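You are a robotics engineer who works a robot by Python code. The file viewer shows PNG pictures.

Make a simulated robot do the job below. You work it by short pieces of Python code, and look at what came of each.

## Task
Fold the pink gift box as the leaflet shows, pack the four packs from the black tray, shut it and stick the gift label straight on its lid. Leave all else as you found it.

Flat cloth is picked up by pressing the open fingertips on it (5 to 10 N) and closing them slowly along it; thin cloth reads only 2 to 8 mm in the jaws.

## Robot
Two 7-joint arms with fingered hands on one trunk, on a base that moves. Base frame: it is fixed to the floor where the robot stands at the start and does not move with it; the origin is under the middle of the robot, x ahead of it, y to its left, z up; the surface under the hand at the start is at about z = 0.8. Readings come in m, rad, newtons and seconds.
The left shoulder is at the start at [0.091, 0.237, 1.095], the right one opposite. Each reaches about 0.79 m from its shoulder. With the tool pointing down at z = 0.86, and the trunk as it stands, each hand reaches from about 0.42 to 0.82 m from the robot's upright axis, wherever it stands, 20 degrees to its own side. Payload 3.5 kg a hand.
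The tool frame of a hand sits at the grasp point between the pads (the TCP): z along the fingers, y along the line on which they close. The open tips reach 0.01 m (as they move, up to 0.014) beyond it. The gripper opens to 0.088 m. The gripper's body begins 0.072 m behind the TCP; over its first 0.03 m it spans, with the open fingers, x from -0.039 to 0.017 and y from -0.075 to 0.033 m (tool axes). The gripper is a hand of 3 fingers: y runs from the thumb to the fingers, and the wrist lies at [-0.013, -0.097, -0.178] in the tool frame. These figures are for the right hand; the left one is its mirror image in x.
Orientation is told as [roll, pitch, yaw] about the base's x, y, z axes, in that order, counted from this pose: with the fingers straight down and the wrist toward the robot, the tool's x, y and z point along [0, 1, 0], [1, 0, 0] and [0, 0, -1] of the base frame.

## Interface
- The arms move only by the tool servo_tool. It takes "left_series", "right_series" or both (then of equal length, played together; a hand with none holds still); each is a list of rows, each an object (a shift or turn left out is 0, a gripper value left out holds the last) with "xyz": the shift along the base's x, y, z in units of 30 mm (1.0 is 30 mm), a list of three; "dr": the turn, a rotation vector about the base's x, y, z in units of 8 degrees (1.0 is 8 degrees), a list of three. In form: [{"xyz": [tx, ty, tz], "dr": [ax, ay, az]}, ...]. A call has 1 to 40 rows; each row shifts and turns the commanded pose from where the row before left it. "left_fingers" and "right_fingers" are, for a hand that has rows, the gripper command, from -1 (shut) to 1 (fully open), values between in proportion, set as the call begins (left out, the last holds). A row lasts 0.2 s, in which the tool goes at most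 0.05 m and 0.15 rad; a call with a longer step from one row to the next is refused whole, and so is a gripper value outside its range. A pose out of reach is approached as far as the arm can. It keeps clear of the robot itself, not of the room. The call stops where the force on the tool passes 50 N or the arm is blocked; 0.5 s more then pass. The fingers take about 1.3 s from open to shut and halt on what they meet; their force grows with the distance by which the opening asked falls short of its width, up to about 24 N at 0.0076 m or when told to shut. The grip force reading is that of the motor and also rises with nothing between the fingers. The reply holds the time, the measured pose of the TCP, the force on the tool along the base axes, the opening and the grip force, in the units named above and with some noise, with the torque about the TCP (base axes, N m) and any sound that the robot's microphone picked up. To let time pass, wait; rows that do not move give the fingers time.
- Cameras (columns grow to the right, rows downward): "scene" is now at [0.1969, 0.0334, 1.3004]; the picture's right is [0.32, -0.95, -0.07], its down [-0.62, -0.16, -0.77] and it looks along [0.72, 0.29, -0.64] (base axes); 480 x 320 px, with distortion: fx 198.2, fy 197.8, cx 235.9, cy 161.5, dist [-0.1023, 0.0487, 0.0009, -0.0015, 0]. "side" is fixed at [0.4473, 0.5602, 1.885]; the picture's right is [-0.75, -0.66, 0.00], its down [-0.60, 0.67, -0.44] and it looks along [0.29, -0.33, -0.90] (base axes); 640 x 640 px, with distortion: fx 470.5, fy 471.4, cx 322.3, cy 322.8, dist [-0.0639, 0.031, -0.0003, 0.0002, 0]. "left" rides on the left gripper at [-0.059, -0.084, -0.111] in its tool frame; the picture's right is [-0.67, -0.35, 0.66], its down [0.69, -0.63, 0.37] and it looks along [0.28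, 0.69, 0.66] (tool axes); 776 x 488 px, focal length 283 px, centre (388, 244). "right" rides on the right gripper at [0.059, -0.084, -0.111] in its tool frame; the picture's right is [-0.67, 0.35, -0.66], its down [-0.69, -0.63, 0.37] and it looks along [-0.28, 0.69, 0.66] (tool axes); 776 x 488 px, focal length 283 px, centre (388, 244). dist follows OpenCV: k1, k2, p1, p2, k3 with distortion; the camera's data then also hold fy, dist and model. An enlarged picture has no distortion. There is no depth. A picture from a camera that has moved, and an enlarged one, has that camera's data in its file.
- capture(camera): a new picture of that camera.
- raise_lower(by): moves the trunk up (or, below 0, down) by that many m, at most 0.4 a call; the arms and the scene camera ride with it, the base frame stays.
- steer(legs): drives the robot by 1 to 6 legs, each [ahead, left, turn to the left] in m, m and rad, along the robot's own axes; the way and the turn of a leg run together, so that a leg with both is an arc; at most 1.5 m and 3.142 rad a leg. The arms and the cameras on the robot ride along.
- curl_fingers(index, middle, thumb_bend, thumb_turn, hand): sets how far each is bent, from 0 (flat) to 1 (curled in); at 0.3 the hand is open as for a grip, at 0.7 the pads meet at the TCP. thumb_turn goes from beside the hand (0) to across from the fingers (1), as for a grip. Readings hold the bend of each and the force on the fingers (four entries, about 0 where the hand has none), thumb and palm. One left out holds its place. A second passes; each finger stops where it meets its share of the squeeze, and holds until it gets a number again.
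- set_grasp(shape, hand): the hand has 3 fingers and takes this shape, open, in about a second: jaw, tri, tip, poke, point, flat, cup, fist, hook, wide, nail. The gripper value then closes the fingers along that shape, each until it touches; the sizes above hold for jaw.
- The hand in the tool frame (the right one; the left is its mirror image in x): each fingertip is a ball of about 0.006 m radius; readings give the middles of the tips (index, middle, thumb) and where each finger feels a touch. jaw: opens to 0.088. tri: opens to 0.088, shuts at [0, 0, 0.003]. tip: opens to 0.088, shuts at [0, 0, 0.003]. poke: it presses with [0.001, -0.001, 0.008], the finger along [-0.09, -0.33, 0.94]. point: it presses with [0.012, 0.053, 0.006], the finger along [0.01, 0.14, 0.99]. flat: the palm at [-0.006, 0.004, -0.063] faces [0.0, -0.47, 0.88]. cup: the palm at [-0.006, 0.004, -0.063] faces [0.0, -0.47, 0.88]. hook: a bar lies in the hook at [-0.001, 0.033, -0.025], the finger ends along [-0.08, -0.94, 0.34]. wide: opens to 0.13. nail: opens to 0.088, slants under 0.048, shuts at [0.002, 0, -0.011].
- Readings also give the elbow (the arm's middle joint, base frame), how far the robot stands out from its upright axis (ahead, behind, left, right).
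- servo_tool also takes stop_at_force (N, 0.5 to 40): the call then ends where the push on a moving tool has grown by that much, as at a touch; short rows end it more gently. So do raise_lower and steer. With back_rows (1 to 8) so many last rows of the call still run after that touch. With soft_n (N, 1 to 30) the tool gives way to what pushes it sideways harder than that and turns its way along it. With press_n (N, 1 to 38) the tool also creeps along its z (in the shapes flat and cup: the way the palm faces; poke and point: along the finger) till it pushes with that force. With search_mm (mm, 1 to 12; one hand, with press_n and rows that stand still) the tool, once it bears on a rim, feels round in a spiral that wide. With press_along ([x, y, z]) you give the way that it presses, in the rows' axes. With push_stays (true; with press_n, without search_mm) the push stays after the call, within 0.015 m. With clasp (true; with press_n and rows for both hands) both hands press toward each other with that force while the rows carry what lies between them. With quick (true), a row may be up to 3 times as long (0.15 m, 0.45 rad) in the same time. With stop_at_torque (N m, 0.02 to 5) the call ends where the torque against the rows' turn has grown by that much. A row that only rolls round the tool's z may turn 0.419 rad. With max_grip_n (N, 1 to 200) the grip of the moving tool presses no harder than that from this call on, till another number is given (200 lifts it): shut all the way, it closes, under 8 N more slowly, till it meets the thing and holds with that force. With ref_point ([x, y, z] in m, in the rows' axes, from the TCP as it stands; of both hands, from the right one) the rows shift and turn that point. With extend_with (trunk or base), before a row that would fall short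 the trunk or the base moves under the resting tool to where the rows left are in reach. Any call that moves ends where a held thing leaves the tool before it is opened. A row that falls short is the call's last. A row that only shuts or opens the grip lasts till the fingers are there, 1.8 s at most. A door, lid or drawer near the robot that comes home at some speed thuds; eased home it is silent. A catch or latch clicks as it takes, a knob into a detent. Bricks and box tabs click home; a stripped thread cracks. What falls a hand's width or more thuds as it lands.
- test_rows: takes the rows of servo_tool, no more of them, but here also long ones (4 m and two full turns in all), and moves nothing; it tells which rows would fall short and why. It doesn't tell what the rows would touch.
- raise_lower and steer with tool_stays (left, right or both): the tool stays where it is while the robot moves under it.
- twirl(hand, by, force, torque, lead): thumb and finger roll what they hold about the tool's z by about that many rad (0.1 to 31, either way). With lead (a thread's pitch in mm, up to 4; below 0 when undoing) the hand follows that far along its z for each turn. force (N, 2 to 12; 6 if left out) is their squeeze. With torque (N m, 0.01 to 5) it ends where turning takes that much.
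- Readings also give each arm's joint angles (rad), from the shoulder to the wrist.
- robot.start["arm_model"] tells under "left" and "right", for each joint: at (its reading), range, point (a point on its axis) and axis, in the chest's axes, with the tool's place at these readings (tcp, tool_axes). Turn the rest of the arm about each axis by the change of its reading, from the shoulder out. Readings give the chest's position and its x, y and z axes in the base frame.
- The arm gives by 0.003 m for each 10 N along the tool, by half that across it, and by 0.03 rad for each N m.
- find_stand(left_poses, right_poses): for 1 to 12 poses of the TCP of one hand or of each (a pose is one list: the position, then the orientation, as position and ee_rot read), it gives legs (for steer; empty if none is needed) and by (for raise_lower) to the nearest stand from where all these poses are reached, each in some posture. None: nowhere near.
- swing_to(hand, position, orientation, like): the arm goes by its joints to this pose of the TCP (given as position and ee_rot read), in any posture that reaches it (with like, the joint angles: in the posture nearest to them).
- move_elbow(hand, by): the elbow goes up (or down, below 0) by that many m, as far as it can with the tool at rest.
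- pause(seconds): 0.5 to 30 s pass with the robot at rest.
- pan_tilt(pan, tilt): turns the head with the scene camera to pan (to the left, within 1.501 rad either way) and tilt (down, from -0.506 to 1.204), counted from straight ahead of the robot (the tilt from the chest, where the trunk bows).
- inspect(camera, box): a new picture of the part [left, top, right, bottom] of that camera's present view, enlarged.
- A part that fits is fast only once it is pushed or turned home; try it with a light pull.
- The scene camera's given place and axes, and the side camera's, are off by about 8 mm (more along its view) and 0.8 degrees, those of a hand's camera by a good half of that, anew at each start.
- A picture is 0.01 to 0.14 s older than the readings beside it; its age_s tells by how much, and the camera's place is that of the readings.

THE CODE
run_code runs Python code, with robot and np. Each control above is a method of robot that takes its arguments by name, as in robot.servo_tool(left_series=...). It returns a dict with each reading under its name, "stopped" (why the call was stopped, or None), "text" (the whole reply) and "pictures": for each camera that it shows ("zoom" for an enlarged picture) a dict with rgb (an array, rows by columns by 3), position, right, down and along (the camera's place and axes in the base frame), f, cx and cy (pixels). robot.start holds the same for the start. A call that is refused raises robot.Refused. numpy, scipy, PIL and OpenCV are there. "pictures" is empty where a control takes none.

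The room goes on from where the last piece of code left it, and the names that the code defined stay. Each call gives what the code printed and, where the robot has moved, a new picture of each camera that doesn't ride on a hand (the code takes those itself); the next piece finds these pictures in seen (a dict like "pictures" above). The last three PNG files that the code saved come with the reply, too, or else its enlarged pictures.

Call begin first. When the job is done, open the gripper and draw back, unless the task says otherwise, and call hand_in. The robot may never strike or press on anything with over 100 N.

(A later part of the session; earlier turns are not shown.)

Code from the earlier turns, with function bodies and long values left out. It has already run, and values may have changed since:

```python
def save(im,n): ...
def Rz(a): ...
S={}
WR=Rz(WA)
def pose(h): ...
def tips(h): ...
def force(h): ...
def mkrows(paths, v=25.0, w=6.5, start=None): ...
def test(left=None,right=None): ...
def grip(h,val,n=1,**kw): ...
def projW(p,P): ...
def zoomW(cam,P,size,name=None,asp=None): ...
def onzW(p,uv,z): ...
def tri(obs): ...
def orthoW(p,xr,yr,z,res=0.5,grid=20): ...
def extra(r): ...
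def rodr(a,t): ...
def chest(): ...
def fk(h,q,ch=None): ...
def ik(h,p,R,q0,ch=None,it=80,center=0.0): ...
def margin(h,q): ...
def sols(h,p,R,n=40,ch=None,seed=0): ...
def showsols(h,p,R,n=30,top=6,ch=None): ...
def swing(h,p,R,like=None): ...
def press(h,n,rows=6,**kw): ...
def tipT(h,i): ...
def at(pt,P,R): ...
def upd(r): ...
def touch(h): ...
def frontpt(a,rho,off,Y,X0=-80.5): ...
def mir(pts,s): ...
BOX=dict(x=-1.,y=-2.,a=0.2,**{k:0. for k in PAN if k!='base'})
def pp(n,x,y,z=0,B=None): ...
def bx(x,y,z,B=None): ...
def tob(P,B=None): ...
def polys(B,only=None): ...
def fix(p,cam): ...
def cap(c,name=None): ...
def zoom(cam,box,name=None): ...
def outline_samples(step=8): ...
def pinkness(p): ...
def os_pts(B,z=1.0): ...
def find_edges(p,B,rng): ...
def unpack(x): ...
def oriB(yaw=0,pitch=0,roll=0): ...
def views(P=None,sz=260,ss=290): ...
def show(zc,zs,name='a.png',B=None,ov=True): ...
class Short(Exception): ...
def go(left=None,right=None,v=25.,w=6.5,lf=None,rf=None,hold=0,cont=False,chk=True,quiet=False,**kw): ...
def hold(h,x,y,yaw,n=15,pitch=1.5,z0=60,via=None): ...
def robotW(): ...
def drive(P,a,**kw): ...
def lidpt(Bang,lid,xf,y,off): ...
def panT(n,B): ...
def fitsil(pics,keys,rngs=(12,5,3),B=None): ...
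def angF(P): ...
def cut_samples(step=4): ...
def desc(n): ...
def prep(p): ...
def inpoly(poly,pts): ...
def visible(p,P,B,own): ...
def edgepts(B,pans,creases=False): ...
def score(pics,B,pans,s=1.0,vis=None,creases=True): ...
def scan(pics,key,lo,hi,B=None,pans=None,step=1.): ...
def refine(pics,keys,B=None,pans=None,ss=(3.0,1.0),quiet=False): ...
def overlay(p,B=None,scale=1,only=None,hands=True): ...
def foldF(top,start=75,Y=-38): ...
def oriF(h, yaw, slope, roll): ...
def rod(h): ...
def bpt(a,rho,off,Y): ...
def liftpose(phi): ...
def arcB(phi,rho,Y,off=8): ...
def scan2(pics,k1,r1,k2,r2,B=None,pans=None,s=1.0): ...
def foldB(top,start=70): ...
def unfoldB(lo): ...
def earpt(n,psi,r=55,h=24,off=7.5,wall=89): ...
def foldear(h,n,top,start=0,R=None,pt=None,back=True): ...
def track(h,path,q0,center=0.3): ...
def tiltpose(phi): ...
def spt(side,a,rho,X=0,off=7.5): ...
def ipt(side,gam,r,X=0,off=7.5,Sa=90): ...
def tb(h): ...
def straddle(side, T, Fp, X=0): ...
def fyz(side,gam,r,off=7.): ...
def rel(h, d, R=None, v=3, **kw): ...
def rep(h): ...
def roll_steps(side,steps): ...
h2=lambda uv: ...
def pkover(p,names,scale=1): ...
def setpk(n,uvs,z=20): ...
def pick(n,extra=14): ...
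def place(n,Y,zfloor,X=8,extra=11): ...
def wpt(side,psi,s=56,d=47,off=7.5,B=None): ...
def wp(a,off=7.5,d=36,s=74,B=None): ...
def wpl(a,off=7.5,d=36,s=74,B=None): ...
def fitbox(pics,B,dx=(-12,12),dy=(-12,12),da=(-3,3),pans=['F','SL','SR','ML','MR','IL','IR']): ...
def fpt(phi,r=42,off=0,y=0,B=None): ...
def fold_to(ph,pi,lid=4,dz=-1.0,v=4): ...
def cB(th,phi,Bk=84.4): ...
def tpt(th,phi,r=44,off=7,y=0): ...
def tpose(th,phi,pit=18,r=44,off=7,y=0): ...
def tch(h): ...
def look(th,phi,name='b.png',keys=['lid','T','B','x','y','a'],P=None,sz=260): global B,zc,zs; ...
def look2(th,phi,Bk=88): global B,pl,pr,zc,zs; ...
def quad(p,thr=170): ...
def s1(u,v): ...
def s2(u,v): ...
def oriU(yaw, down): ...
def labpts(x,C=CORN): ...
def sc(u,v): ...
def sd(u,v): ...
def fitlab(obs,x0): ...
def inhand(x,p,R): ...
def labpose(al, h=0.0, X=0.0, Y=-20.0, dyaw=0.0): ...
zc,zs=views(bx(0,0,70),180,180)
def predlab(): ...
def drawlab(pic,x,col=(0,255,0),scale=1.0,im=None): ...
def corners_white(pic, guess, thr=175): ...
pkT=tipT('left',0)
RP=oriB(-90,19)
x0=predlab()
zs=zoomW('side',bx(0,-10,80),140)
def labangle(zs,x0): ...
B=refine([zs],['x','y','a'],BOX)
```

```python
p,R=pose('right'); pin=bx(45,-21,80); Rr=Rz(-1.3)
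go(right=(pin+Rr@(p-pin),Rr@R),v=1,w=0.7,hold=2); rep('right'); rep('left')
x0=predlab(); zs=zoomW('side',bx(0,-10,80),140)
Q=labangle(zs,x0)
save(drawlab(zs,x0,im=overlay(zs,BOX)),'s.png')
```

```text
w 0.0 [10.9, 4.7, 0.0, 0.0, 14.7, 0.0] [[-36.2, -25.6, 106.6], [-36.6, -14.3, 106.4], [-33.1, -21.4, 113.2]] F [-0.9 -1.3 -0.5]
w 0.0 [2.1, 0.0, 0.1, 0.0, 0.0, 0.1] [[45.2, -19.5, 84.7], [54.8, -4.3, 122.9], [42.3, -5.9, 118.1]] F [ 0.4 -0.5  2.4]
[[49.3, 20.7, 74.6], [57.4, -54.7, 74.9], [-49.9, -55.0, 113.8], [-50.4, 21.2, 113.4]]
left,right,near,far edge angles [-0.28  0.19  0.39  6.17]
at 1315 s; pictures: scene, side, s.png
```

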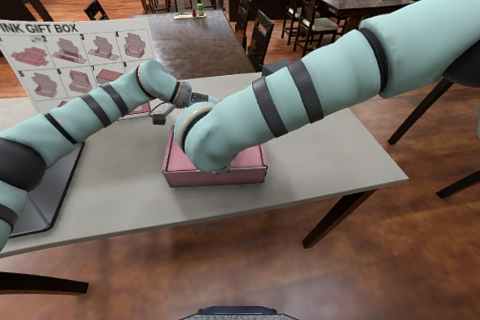

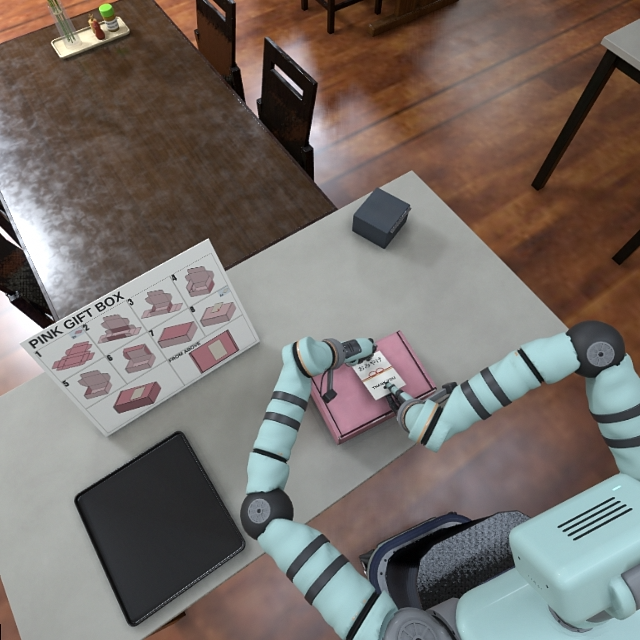

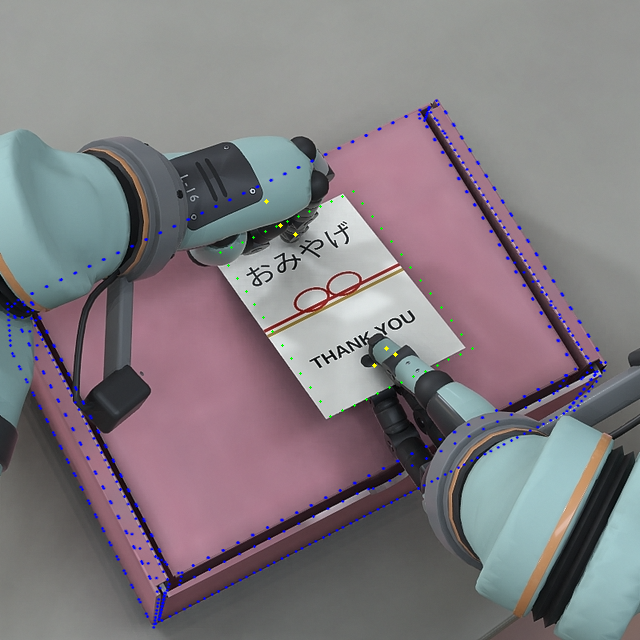

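```python
D_=Rz(BOX['a'])@np.array([0,-3.0,0]); rows=[{'xyz':(WR@D_/3/30).tolist()}]*3+[{'xyz':[0,0,0]}]*2
upd(robot.servo_tool(left_series=rows,right_series=rows)); rep('left')
press('left',2.5,rows=5,press_along=[0,0,-1],push_stays=True); rep('left'); rep('right')
x0=predlab(); zs=zoomW('side',bx(0,-10,80),140); Q=labangle(zs,x0); refine([zs],['x','y','a'],BOX)
r=upd(robot.curl_fingers(thumb_bend=0.55,hand='right')); print(r['stopped']); upd(robot.pause(seconds=0.5)); rep('right'); rep('left')
zs=zoomW('side',bx(0,-10,80),140); Q=labangle(zs,x0)
save(drawlab(zs,x0,im=overlay(zs,BOX)),'s.png'); pl=cap('left','l.png')
```

```text
w 0.0 [2.4, 0.0, 0.0, 0.0, 0.1, 0.0] [[46.2, -21.0, 83.8], [55.7, -5.9, 122.1], [43.2, -7.4, 117.2]] F [0.7 1.2 1.2]
w 0.0 [1.5, 0.0, 0.1, 0.1, 0.0, 0.0] [[48.3, -24.5, 85.0], [56.1, -5.0, 123.0], [43.3, -8.0, 120.1]] F [0.2 0.4 1.2]
w 0.0 [11.7, 4.8, 0.1, 0.1, 16.3, 0.0] [[-36.7, -27.8, 105.7], [-36.3, -15.5, 104.8], [-33.4, -23.8, 112.9]] F [ 0.2 -0.8  0. ]
[[56.1, 20.8, 73.6], [56.8, -55.5, 74.0], [-49.2, -57.8, 112.8], [-50.8, 18.6, 112.4]]
left,right,near,far edge angles [1.15 1.2  1.21 0.55]
refine {'x': 2.0, 'y': -30.4, 'a': 12.9} score 18.0
None
w 0.0077 [0.3, 0.1, 0.0, 0.1, 0.0, 0.0] [[-36.7, -27.1, 107.0], [-36.4, -15.4, 104.7], [-27.2, -23.6, 127.2]] F [ 0.5  0.2 -0.5]
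w 0.0 [2.7, 0.1, 0.0, 0.0, 0.0, 0.0] [[48.1, -24.8, 85.1], [55.8, -5.3, 123.2], [43.0, -8.3, 120.2]] F [ 1.1 -0.9  2.1]
[[44.6, 19.2, 73.6], [57.3, -55.6, 74.0], [-47.1, -59.6, 112.8], [-48.8, 17.2, 112.4]]
left,right,near,far edge angles [1.24 2.19 1.27 9.63]
at 1320 s; pictures: scene, side, s.png, l.png
```

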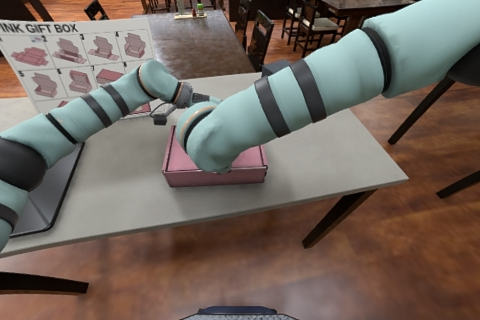

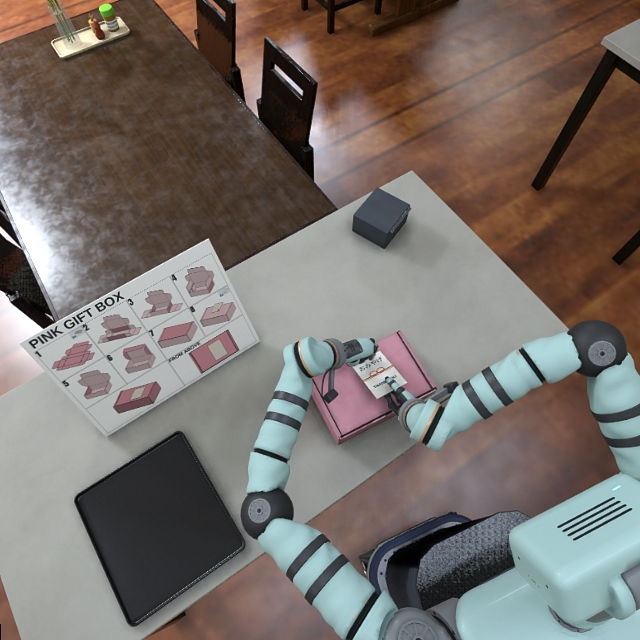

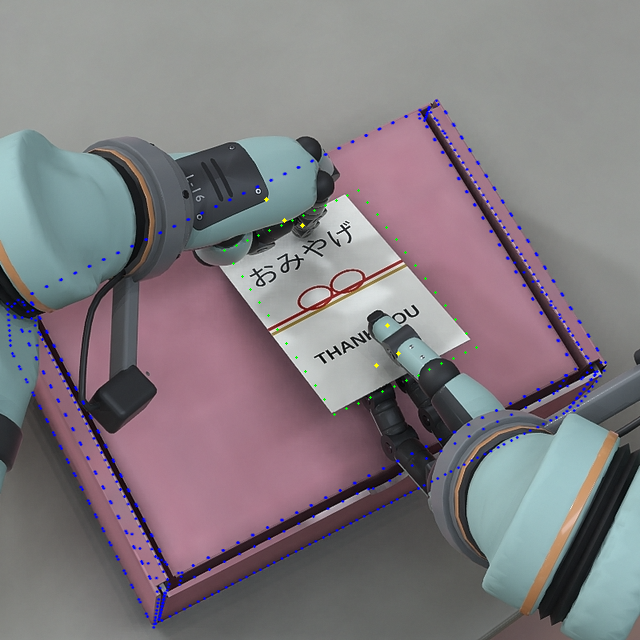

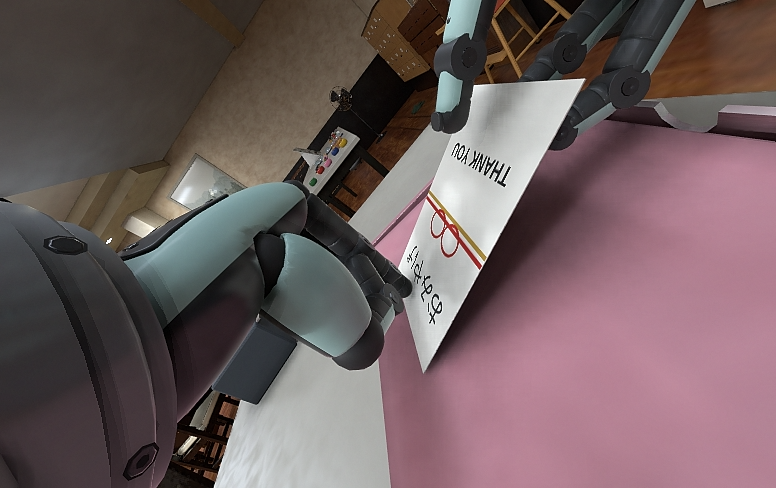

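```python
rel('right',[0,2.2,0],v=0.8,hold=2); rep('right')
zs=zoomW('side',bx(0,-10,80),140)
xg=np.r_[bx(4,-19,95.5),BOX['a']+0.5,21.3,0]
print([tob(c).round(1).tolist() for c in labpts(xg)])
Q=labangle(zs,xg)
save(drawlab(zs,xg,im=overlay(zs,BOX)),'s.png')
```

```text
w 0.0077 [0.4, 0.0, 0.0, 0.0, 0.1, 0.0] [[-37.1, -23.2, 107.3], [-36.9, -11.5, 105.0], [-27.6, -19.7, 127.5]] F [ 0.8  0.4 -0.4]
[[56.8, 19.7, 74.8], [57.4, -56.8, 74.8], [-48.8, -57.7, 116.2], [-49.4, 18.8, 116.2]]
[[43.4, 19.6, 74.8], [56.7, -55.1, 74.8], [-48.8, -57.4, 116.2], [-50.2, 19.1, 116.2]]
left,right,near,far edge angles [ 0.3   1.26  1.05 10.15]
at 1321 s; pictures: scene, side, s.png
```

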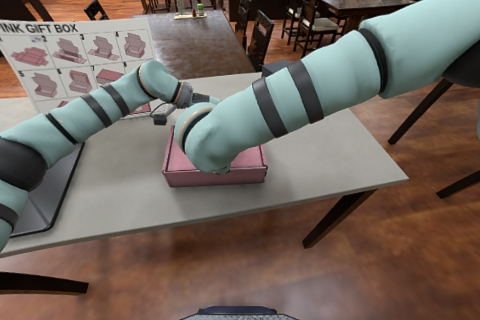

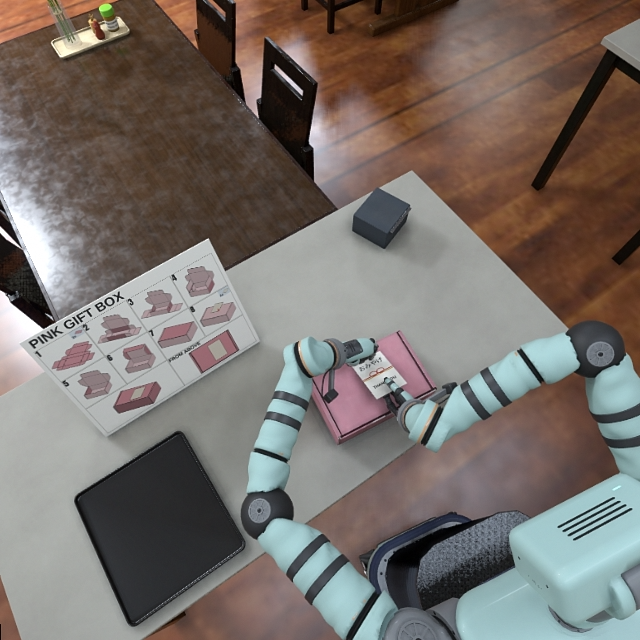

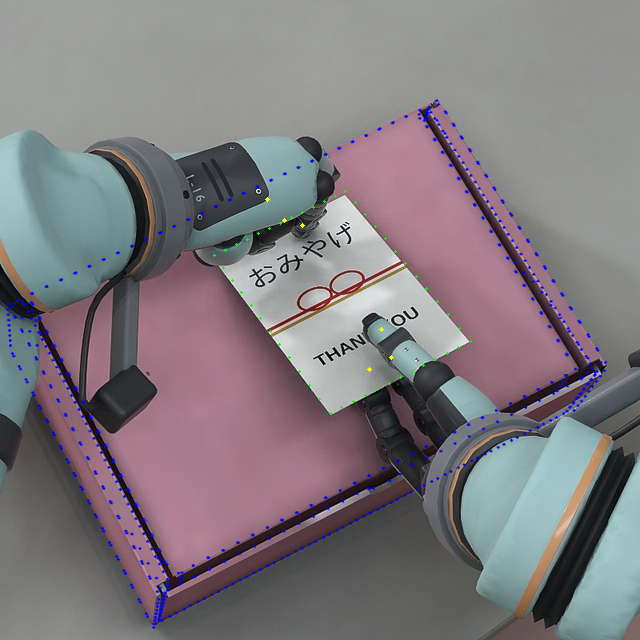

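```python
upd(robot.servo_tool(right_series=[{'xyz':[0,0,0]}],max_grip_n=6))
r=upd(robot.curl_fingers(thumb_bend=0.70,hand='right')); upd(robot.pause(seconds=0.6)); rep('right')
def meas(al=20.5):
    global zs,Q
    zs=zoomW('side',bx(0,-10,80),140)
    xg=np.r_[bx(57-57*np.cos(np.radians(al)),-19,74.8+57*np.sin(np.radians(al))),BOX['a']+0.5,al,0]
    Q=labangle(zs,xg); return xg
meas()
p,R=pose('right'); pin=bx(50,-21,80); Rr=Rz(-1.1)
go(right=(pin+Rr@(p-pin),Rr@R),v=1,w=0.6,hold=2); rep('right'); rep('left')
xg=meas()
save(drawlab(zs,xg,im=overlay(zs,BOX)),'s.png')
```

```text
w 0.0 [3.3, 1.0, 0.1, 0.2, 4.1, 0.0] [[-37.0, -23.1, 105.2], [-37.8, -9.3, 103.5], [-32.6, -19.8, 113.9]] F [ 0.1  0.1 -0.7]
[[43.6, 19.7, 74.8], [57.0, -55.2, 74.8], [-50.9, -56.7, 114.7], [-52.5, 19.5, 114.7]]
left,right,near,far edge angles [ 0.1   0.83  1.18 10.18]
w 0.0 [3.5, 0.9, 0.0, 0.1, 4.1, 0.0] [[-35.5, -22.8, 105.4], [-34.9, -9.8, 103.9], [-32.4, -19.9, 113.9]] F [-0.7 -0.2  0.5]
w 0.0 [2.0, 0.1, 0.0, 0.0, 0.0, 0.0] [[47.9, -25.9, 84.9], [55.8, -6.7, 122.3], [43.0, -9.8, 119.4]] F [-0.1  0.7  2. ]
[[44.8, 19.9, 74.8], [56.4, -55.2, 74.8], [-51.3, -55.4, 114.7], [-51.7, 20.9, 114.7]]
left,right,near,far edge angles [-0.59  0.1   0.33  8.83]
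at 1325 s; pictures: scene, side, s.png
```

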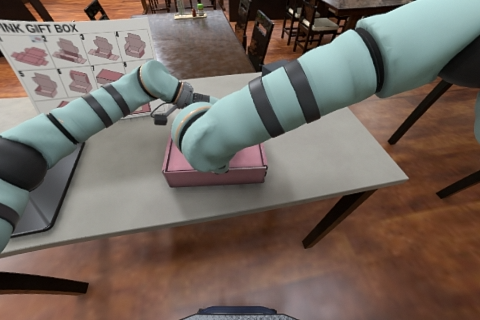

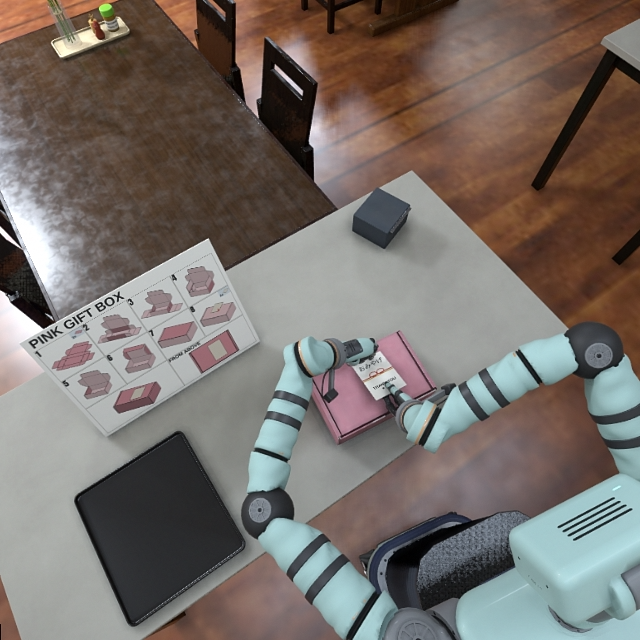

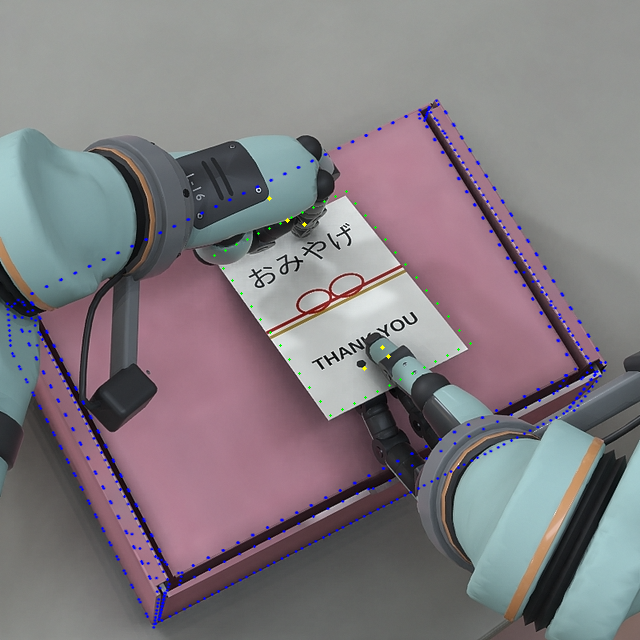

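```python
r=upd(robot.curl_fingers(thumb_bend=0.55,hand='right')); upd(robot.pause(seconds=0.5)); rep('right'); meas(21.3)
r=rel('right',[-14,0,0],v=2,hold=1); rep('right'); meas(18.5)
r=rel('right',[-26,0,0],v=2,hold=3); rep('right'); rep('left')
upd(robot.pause(seconds=1.0))
zs=zoomW('side',bx(0,-10,80),140); save(overlay(zs,BOX),'s.png'); pl=cap('left','l.png'); pr=cap('right','r.png')
```

```text
w 0.0125 [0.4, 0.1, 0.0, 0.1, 0.0, 0.0] [[-35.3, -22.7, 105.4], [-35.4, -9.6, 104.4], [-25.7, -18.1, 129.7]] F [ 0.2 -0.3 -1.1]
[[44.5, 19.7, 74.8], [56.2, -55.3, 74.8], [-51.3, -55.5, 116.2], [-51.8, 20.7, 116.2]]
left,right,near,far edge angles [-0.6   0.1   0.36  8.82]
w 0.0126 [0.2, 0.0, 0.0, 0.1, 0.0, 0.0] [[-51.3, -21.8, 107.1], [-51.4, -8.7, 106.1], [-41.8, -17.2, 131.4]] F [0.3 0.9 0. ]
[[24.8, 18.2, 74.8], [57.6, -55.0, 74.8], [-52.8, -55.7, 111.0], [-53.0, 20.7, 111.0]]
left,right,near,far edge angles [-1.84  0.34  0.2  24.12]
w 0.0116 [0.1, 0.0, 0.0, 0.1, 0.0, 0.0] [[-75.3, -24.3, 105.6], [-75.4, -11.2, 104.6], [-65.4, -19.7, 129.4]] F [-0.8 -0.5 -0.3]
w 0.0 [1.0, 0.0, 0.0, 0.1, 0.1, 0.0] [[45.0, -22.3, 81.7], [54.8, -5.4, 119.0], [42.0, -8.5, 116.0]] F [-0.1 -0.1  0.7]
at 1334 s; pictures: scene, side, s.png, l.png, r.png
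```

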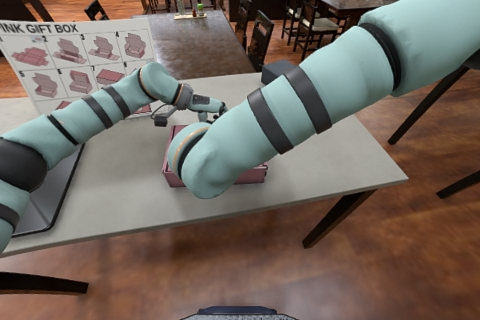

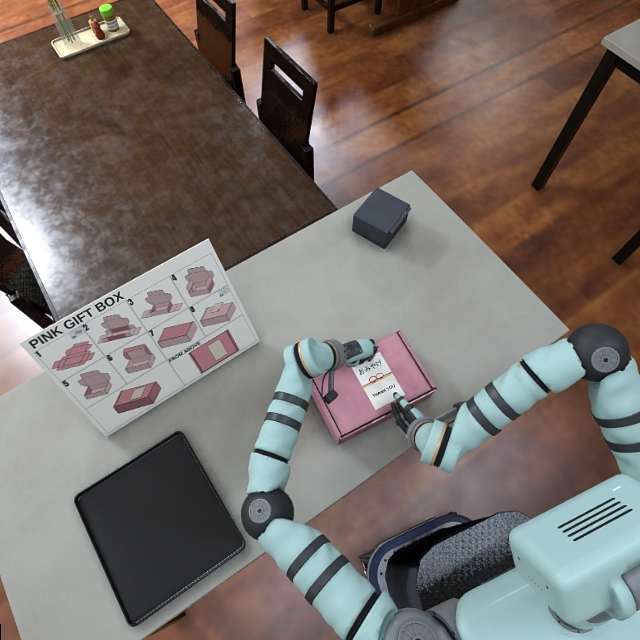

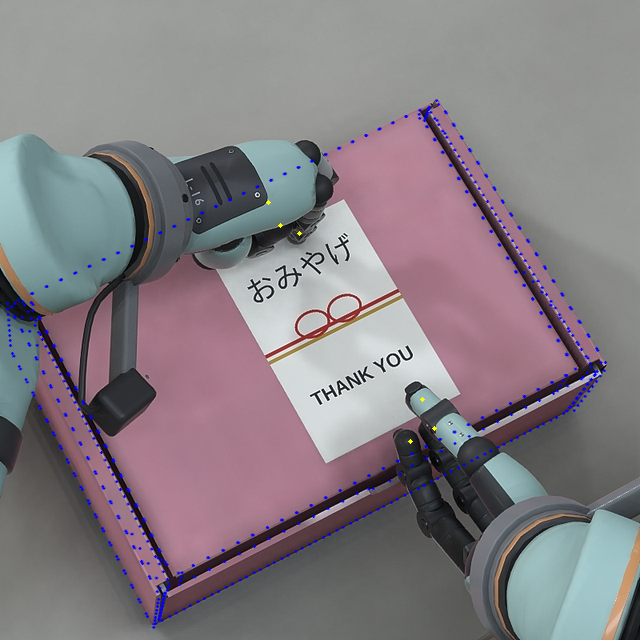

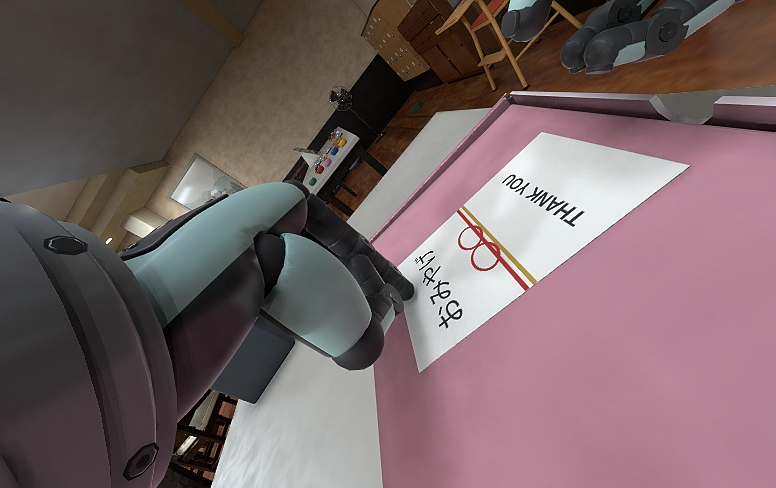

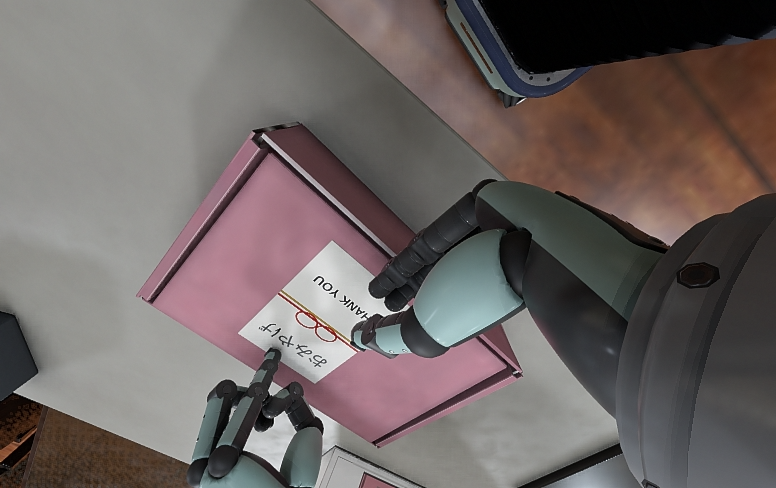

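```python
p,R=pose('right')
go(right=[(p+Rz(BOX['a'])@[-10,-10,40],R),(bx(-40,-260,220),oriU(25,15))],v=14,w=4)
press('left',6,rows=6,press_along=[0,0,-1]); rep('left')
rel('left',[0,0,14],v=3)
go(left=at(pkT,bx(40,150,150),RP),v=14)
def final_meas(name='s.png'):
    global zs,zc,B
    zc,zs=views(bx(0,0,70),150,150)
    B=refine([zc,zs],['x','y','a','lid','B','F'],BOX); BOX.update(B)
    xg=np.r_[bx(0,-18,72.8),BOX['a'],-2.2,0]
    Q=labangle(zs,xg); print('side centre',Q.mean(0).round(1))
    Q=labangle(zc,xg); print('scene centre',Q.mean(0).round(1))
    show(zc,zs,name,ov=False)
final_meas()
```

```text
w 0.0 [6.2, 0.1, 0.0, 0.0, 0.0, 0.1] [[47.4, -26.8, 78.4], [56.8, -8.6, 117.3], [44.4, -11.2, 114.7]] F [-0.   0.9  6.9]
refine {'x': 2.1, 'y': -30.3, 'a': 12.8, 'lid': 92.6, 'B': 89.7, 'F': 89.2} score 45.1
[[53.5, 22.7, 75.0], [54.2, -53.5, 75.0], [-59.7, -54.4, 70.6], [-60.3, 21.8, 70.6]]
left,right,near,far edge angles [0.42 0.44 0.44 0.51]
side centre [ -3.1 -15.9  72.8]
[[53.7, 22.6, 75.0], [54.1, -53.5, 75.0], [-59.3, -53.9, 70.6], [-59.6, 22.1, 70.6]]
left,right,near,far edge angles [0.24 0.24 0.23 0.29]
scene centre [ -2.8 -15.7  72.8]
at 1346 s; pictures: scene, side, s.png
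```

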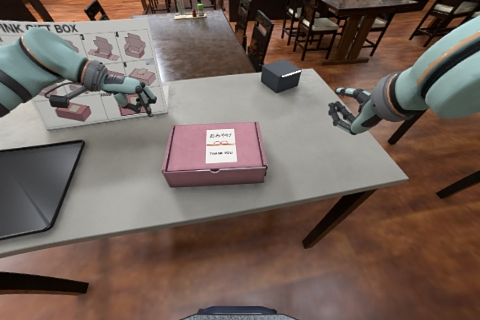

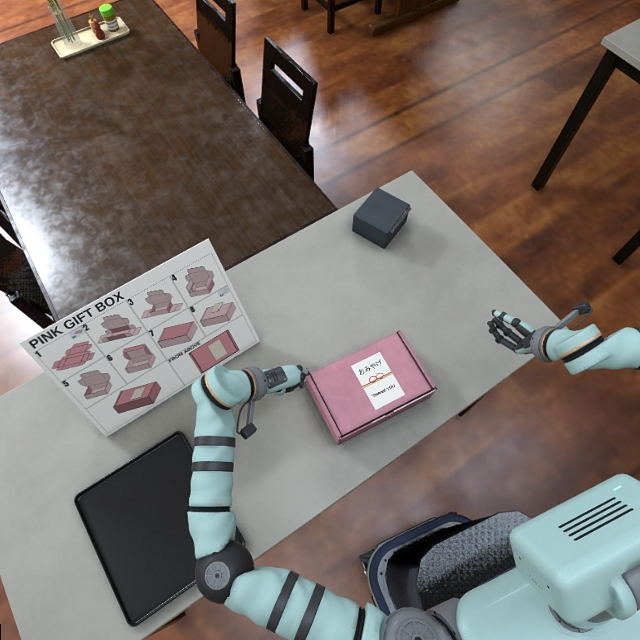

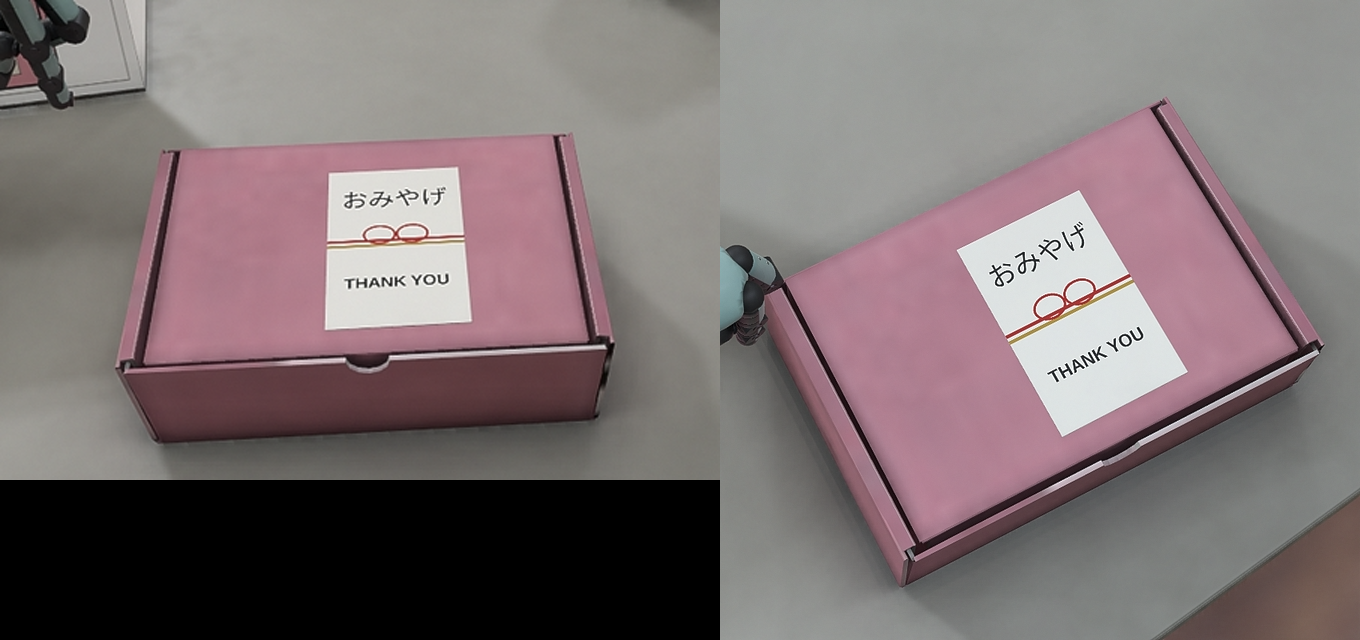

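```python
def lidz(X): return 72.6+(X-2.9)*0.039
go(left=[at(pkT,bx(-3,-16,125),RP),at(pkT,bx(-3,-16,lidz(-3)+11),RP)],v=14)
press('left',2.5,rows=7,press_along=[0,0,-1]); rep('left')
D_=Rz(BOX['a'])@np.array([3.6,-4.8,0]); rows=[{'xyz':(WR@D_/5/30).tolist()}]*5+[{'xyz':[0,0,0]}]*2
upd(robot.servo_tool(left_series=rows,press_n=2.5,press_along=[0,0,-1])); rep('left')
rel('left',[0,0,14],v=3)
go(left=at(pkT,bx(40,170,150),RP),v=16)
final_meas()
```

```text
w 0.0 [1.0, 0.0, 0.0, 0.0, 0.0, 0.0] [[-0.5, -16.4, 79.2], [8.8, 0.7, 116.5], [-3.6, -1.9, 113.9]] F [-0.4  0.2  0.8]
w 0.0 [2.5, 0.0, 0.1, 0.0, 0.0, 0.0] [[3.8, -23.6, 79.6], [12.3, -5.7, 117.2], [-0.1, -8.3, 114.6]] F [ 1.5 -0.2  2.1]
refine {'x': 2.1, 'y': -30.3, 'a': 12.8, 'lid': 92.7, 'B': 89.7, 'F': 89.2} score 45.3
[[53.5, 22.7, 75.0], [54.1, -53.5, 75.0], [-59.7, -54.3, 70.6], [-60.3, 21.8, 70.6]]
left,right,near,far edge angles [0.42 0.41 0.43 0.48]
side centre [ -3.1 -15.8  72.8]
[[53.7, 22.5, 75.0], [54.1, -53.5, 75.0], [-59.2, -54.0, 70.6], [-59.6, 22.1, 70.6]]
left,right,near,far edge angles [0.23 0.27 0.25 0.24]
scene centre [ -2.8 -15.7  72.8]
at 1358 s; pictures: scene, side, s.png
```

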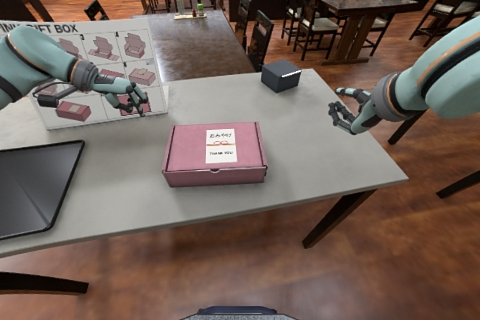

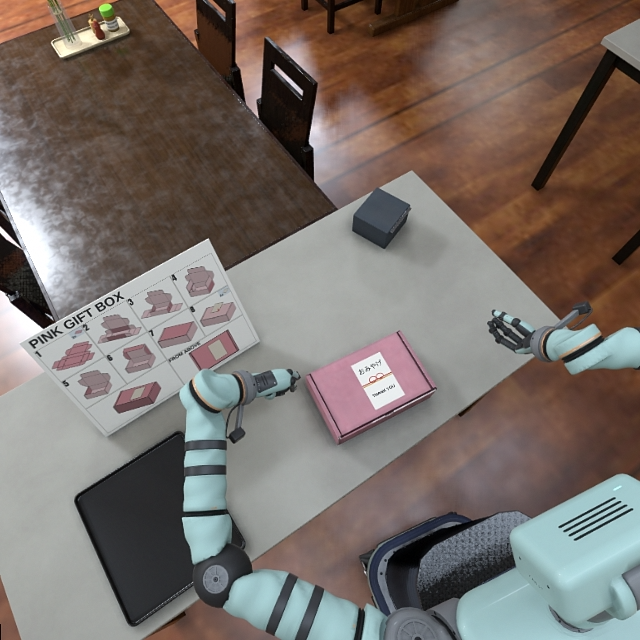

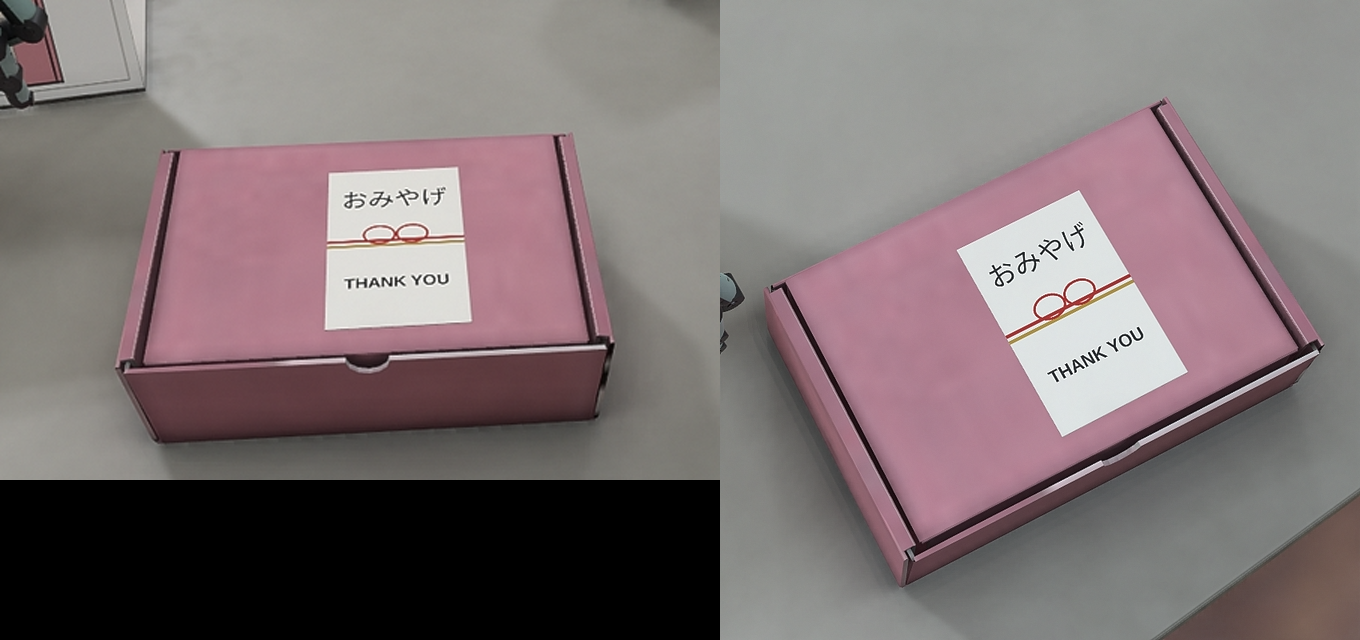

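```python
go(left=at(pkT,bx(-3,-16,120),RP),v=16)
for X,Y,N in ((-3,-16,10),(40,10,7),(40,-42,7),(-3,-42,7),(-46,-42,7),(-46,-16,7),(-46,10,7),(-3,10,7)):
    go(left=[at(pkT,bx(X,Y,lidz(X)+20),RP),at(pkT,bx(X,Y,lidz(X)+9),RP)],v=8)
    press('left',N,rows=11,press_along=[0,0,-1]); print((X,Y),tob(tips('left')[0]).round(1),force('left').round(1))
    rel('left',[0,0,16],v=4)
go(left=[at(pkT,bx(-3,20,130),RP),at(pkT,bx(0,220,190),RP)],v=16)
final_meas()
```

```text
(-3, -16) [ -2.  -14.8  79.5] [-0.   1.8  9.6]
(40, 10) [40.3  7.1 79.5] [-0.1  0.5  7.5]
(40, -42) [ 39.1 -43.   79.3] [-1.3 -0.4  5.9]
(-3, -42) [ -4.5 -41.5  78.3] [-0.1  0.4  7.3]
(-46, -42) [-47.  -42.8  75.7] [0.2 0.5 5.2]
(-46, -16) [-43.9 -16.   78.8] [-0.1  0.   7.2]
(-46, 10) [-45.2   8.3  79. ] [ 0.6 -0.7  5.4]
(-3, 10) [-1.9 10.3 80.8] [-0.8 -0.3  8. ]
refine {'x': 2.2, 'y': -30.3, 'a': 12.8, 'lid': 92.6, 'B': 89.8, 'F': 89.0} score 45.3
[[53.3, 22.6, 75.0], [54.0, -53.6, 75.0], [-59.9, -54.4, 70.6], [-60.5, 21.8, 70.6]]
left,right,near,far edge angles [0.42 0.43 0.45 0.51]
side centre [ -3.2 -15.9  72.8]
[[53.6, 22.6, 75.0], [54.0, -53.4, 75.0], [-59.4, -54.0, 70.6], [-59.7, 22.1, 70.6]]
left,right,near,far edge angles [0.29 0.28 0.24 0.31]
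scene centre [ -2.9 -15.7  72.8]
at 1411 s; pictures: scene, side, s.png
```

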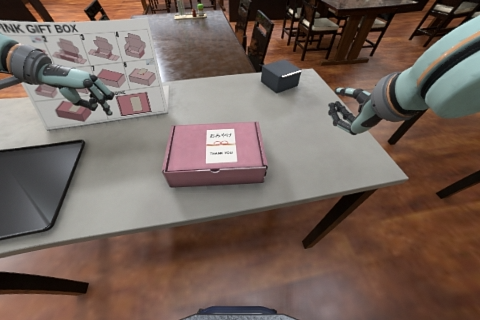

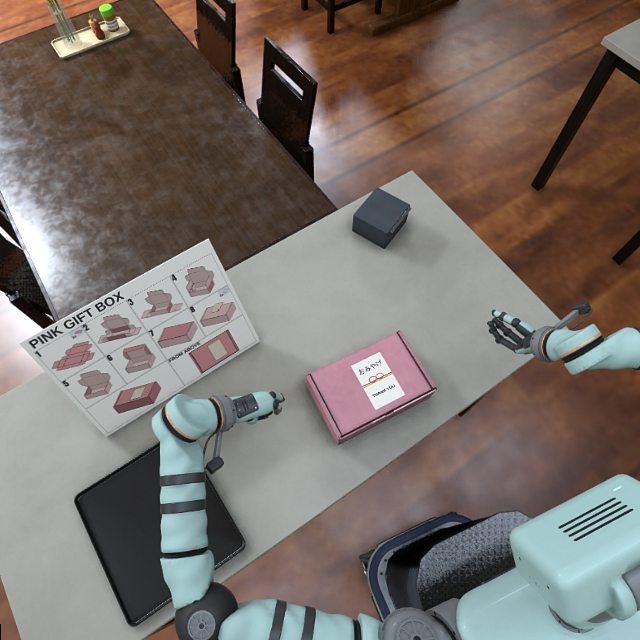

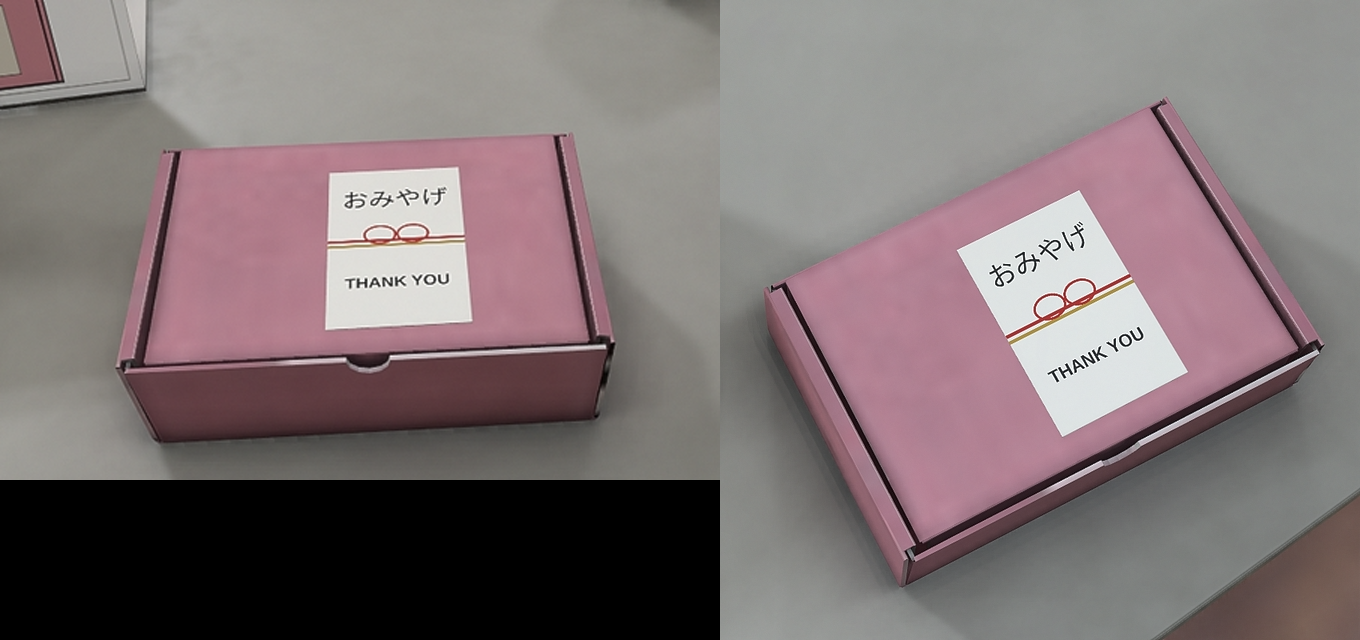

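```python
upd(robot.set_grasp(shape='jaw',hand='left')); upd(robot.set_grasp(shape='jaw',hand='right'))
upd(robot.servo_tool(left_series=[{'xyz':[0,0,0]}]*4,right_series=[{'xyz':[0,0,0]}]*4,left_fingers=1,right_fingers=1,max_grip_n=200))
upd(robot.steer(legs=[[-0.18,0,0]]))
upd(robot.pause(seconds=25))
rep('left'); rep('right')
final_meas()
zz=zoomW('scene',bx(-60,0,50),170,'f.png')
ps=cap('side'); 
import PIL.Image as I
a0=np.array(I.open('side0.png').convert('RGB')).astype(float) if __import__('os').path.exists('side0.png') else None
st0=robot.start['pictures']['side']['rgb'] if 'pictures' in robot.start else None
if st0 is not None: save(np.hstack([st0,ps['rgb']]),'cmp.png')
```

```text
w 0.0869 [0.0, 0.0, 0.1, 0.0, 0.0, 0.0] [[-186.4, 189.3, 204.6], [-172.0, 186.2, 204.6], [-181.2, 281.1, 174.8]] F [0.8 0.3 0.5]
w 0.0827 [0.1, 0.1, 0.0, 0.1, 0.0, 0.0] [[-232.7, -251.8, 169.9], [-235.1, -237.3, 169.6], [-208.8, -243.2, 267.2]] F [-0.5  0.8 -0.6]
refine {'x': 2.0, 'y': -30.1, 'a': 12.8, 'lid': 93.2, 'B': 89.6, 'F': 89.2} score 45.6
[[53.5, 22.4, 75.0], [54.2, -53.8, 75.0], [-59.7, -54.6, 70.6], [-60.3, 21.6, 70.6]]
left,right,near,far edge angles [0.39 0.41 0.43 0.52]
side centre [ -3.1 -16.1  72.8]
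[[54.3, 23.3, 75.0], [55.4, -53.3, 75.0], [-58.0, -53.8, 70.6], [-58.5, 22.5, 70.6]]
left,right,near,far edge angles [0.4  0.26 0.41 0.82]
scene centre [ -1.7 -15.3  72.8]
at 1442 s; pictures: scene, side, s.png, f.png, cmp.png
```

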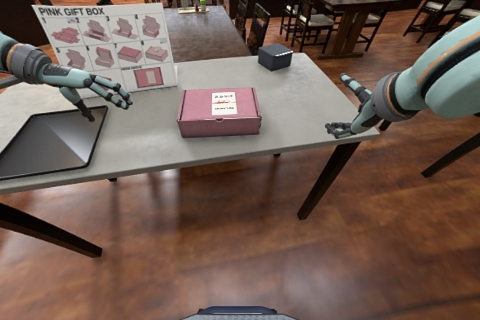

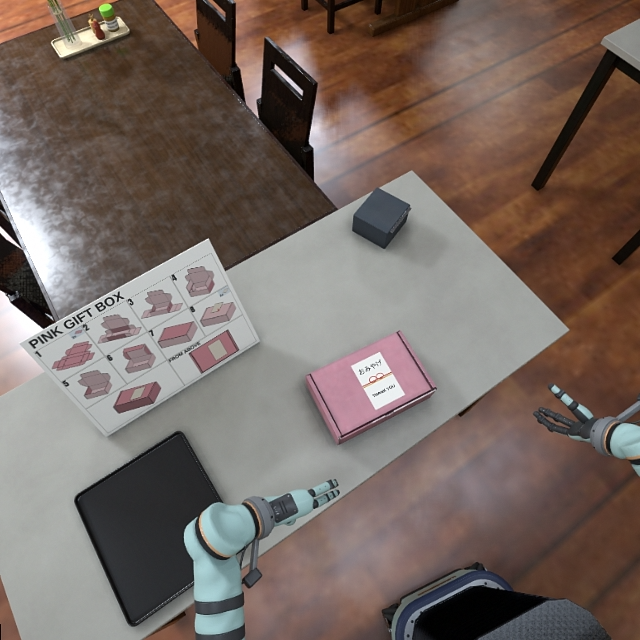

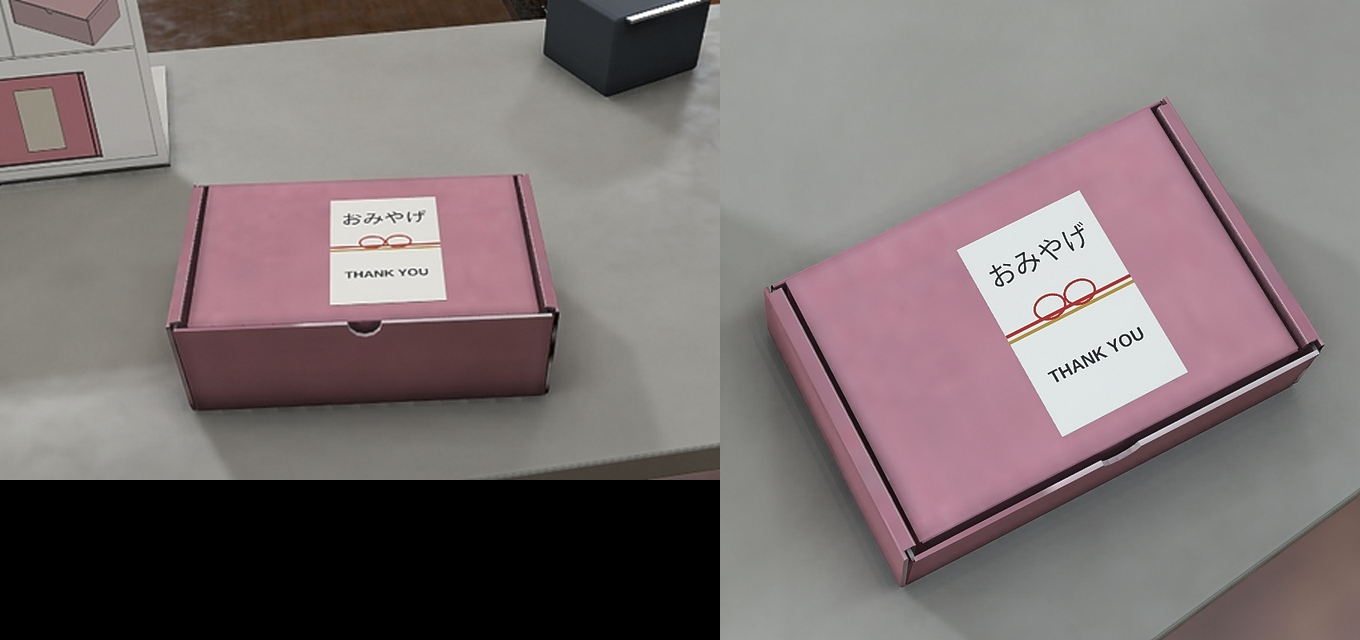

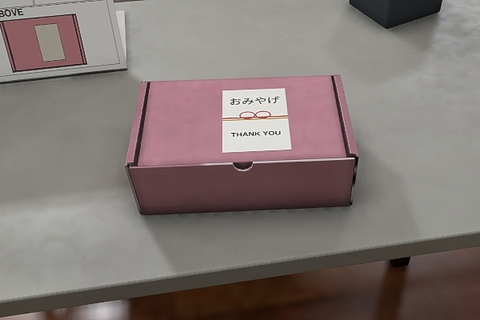

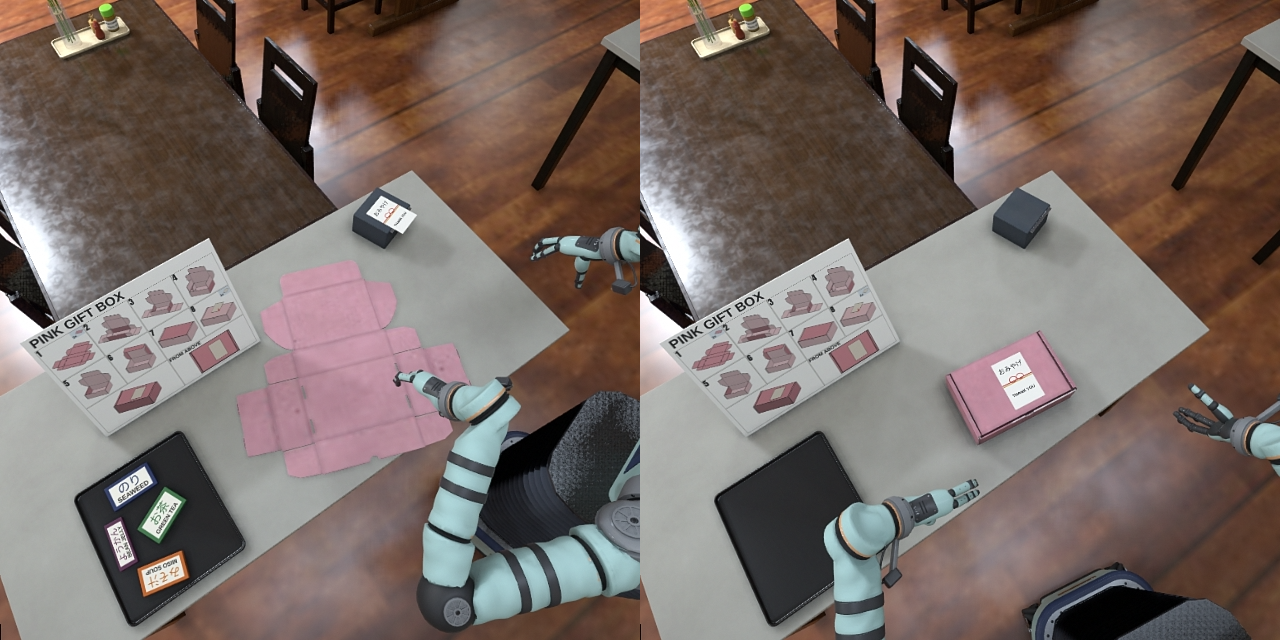

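Request:
hand_in()

```text
Handed in.
```

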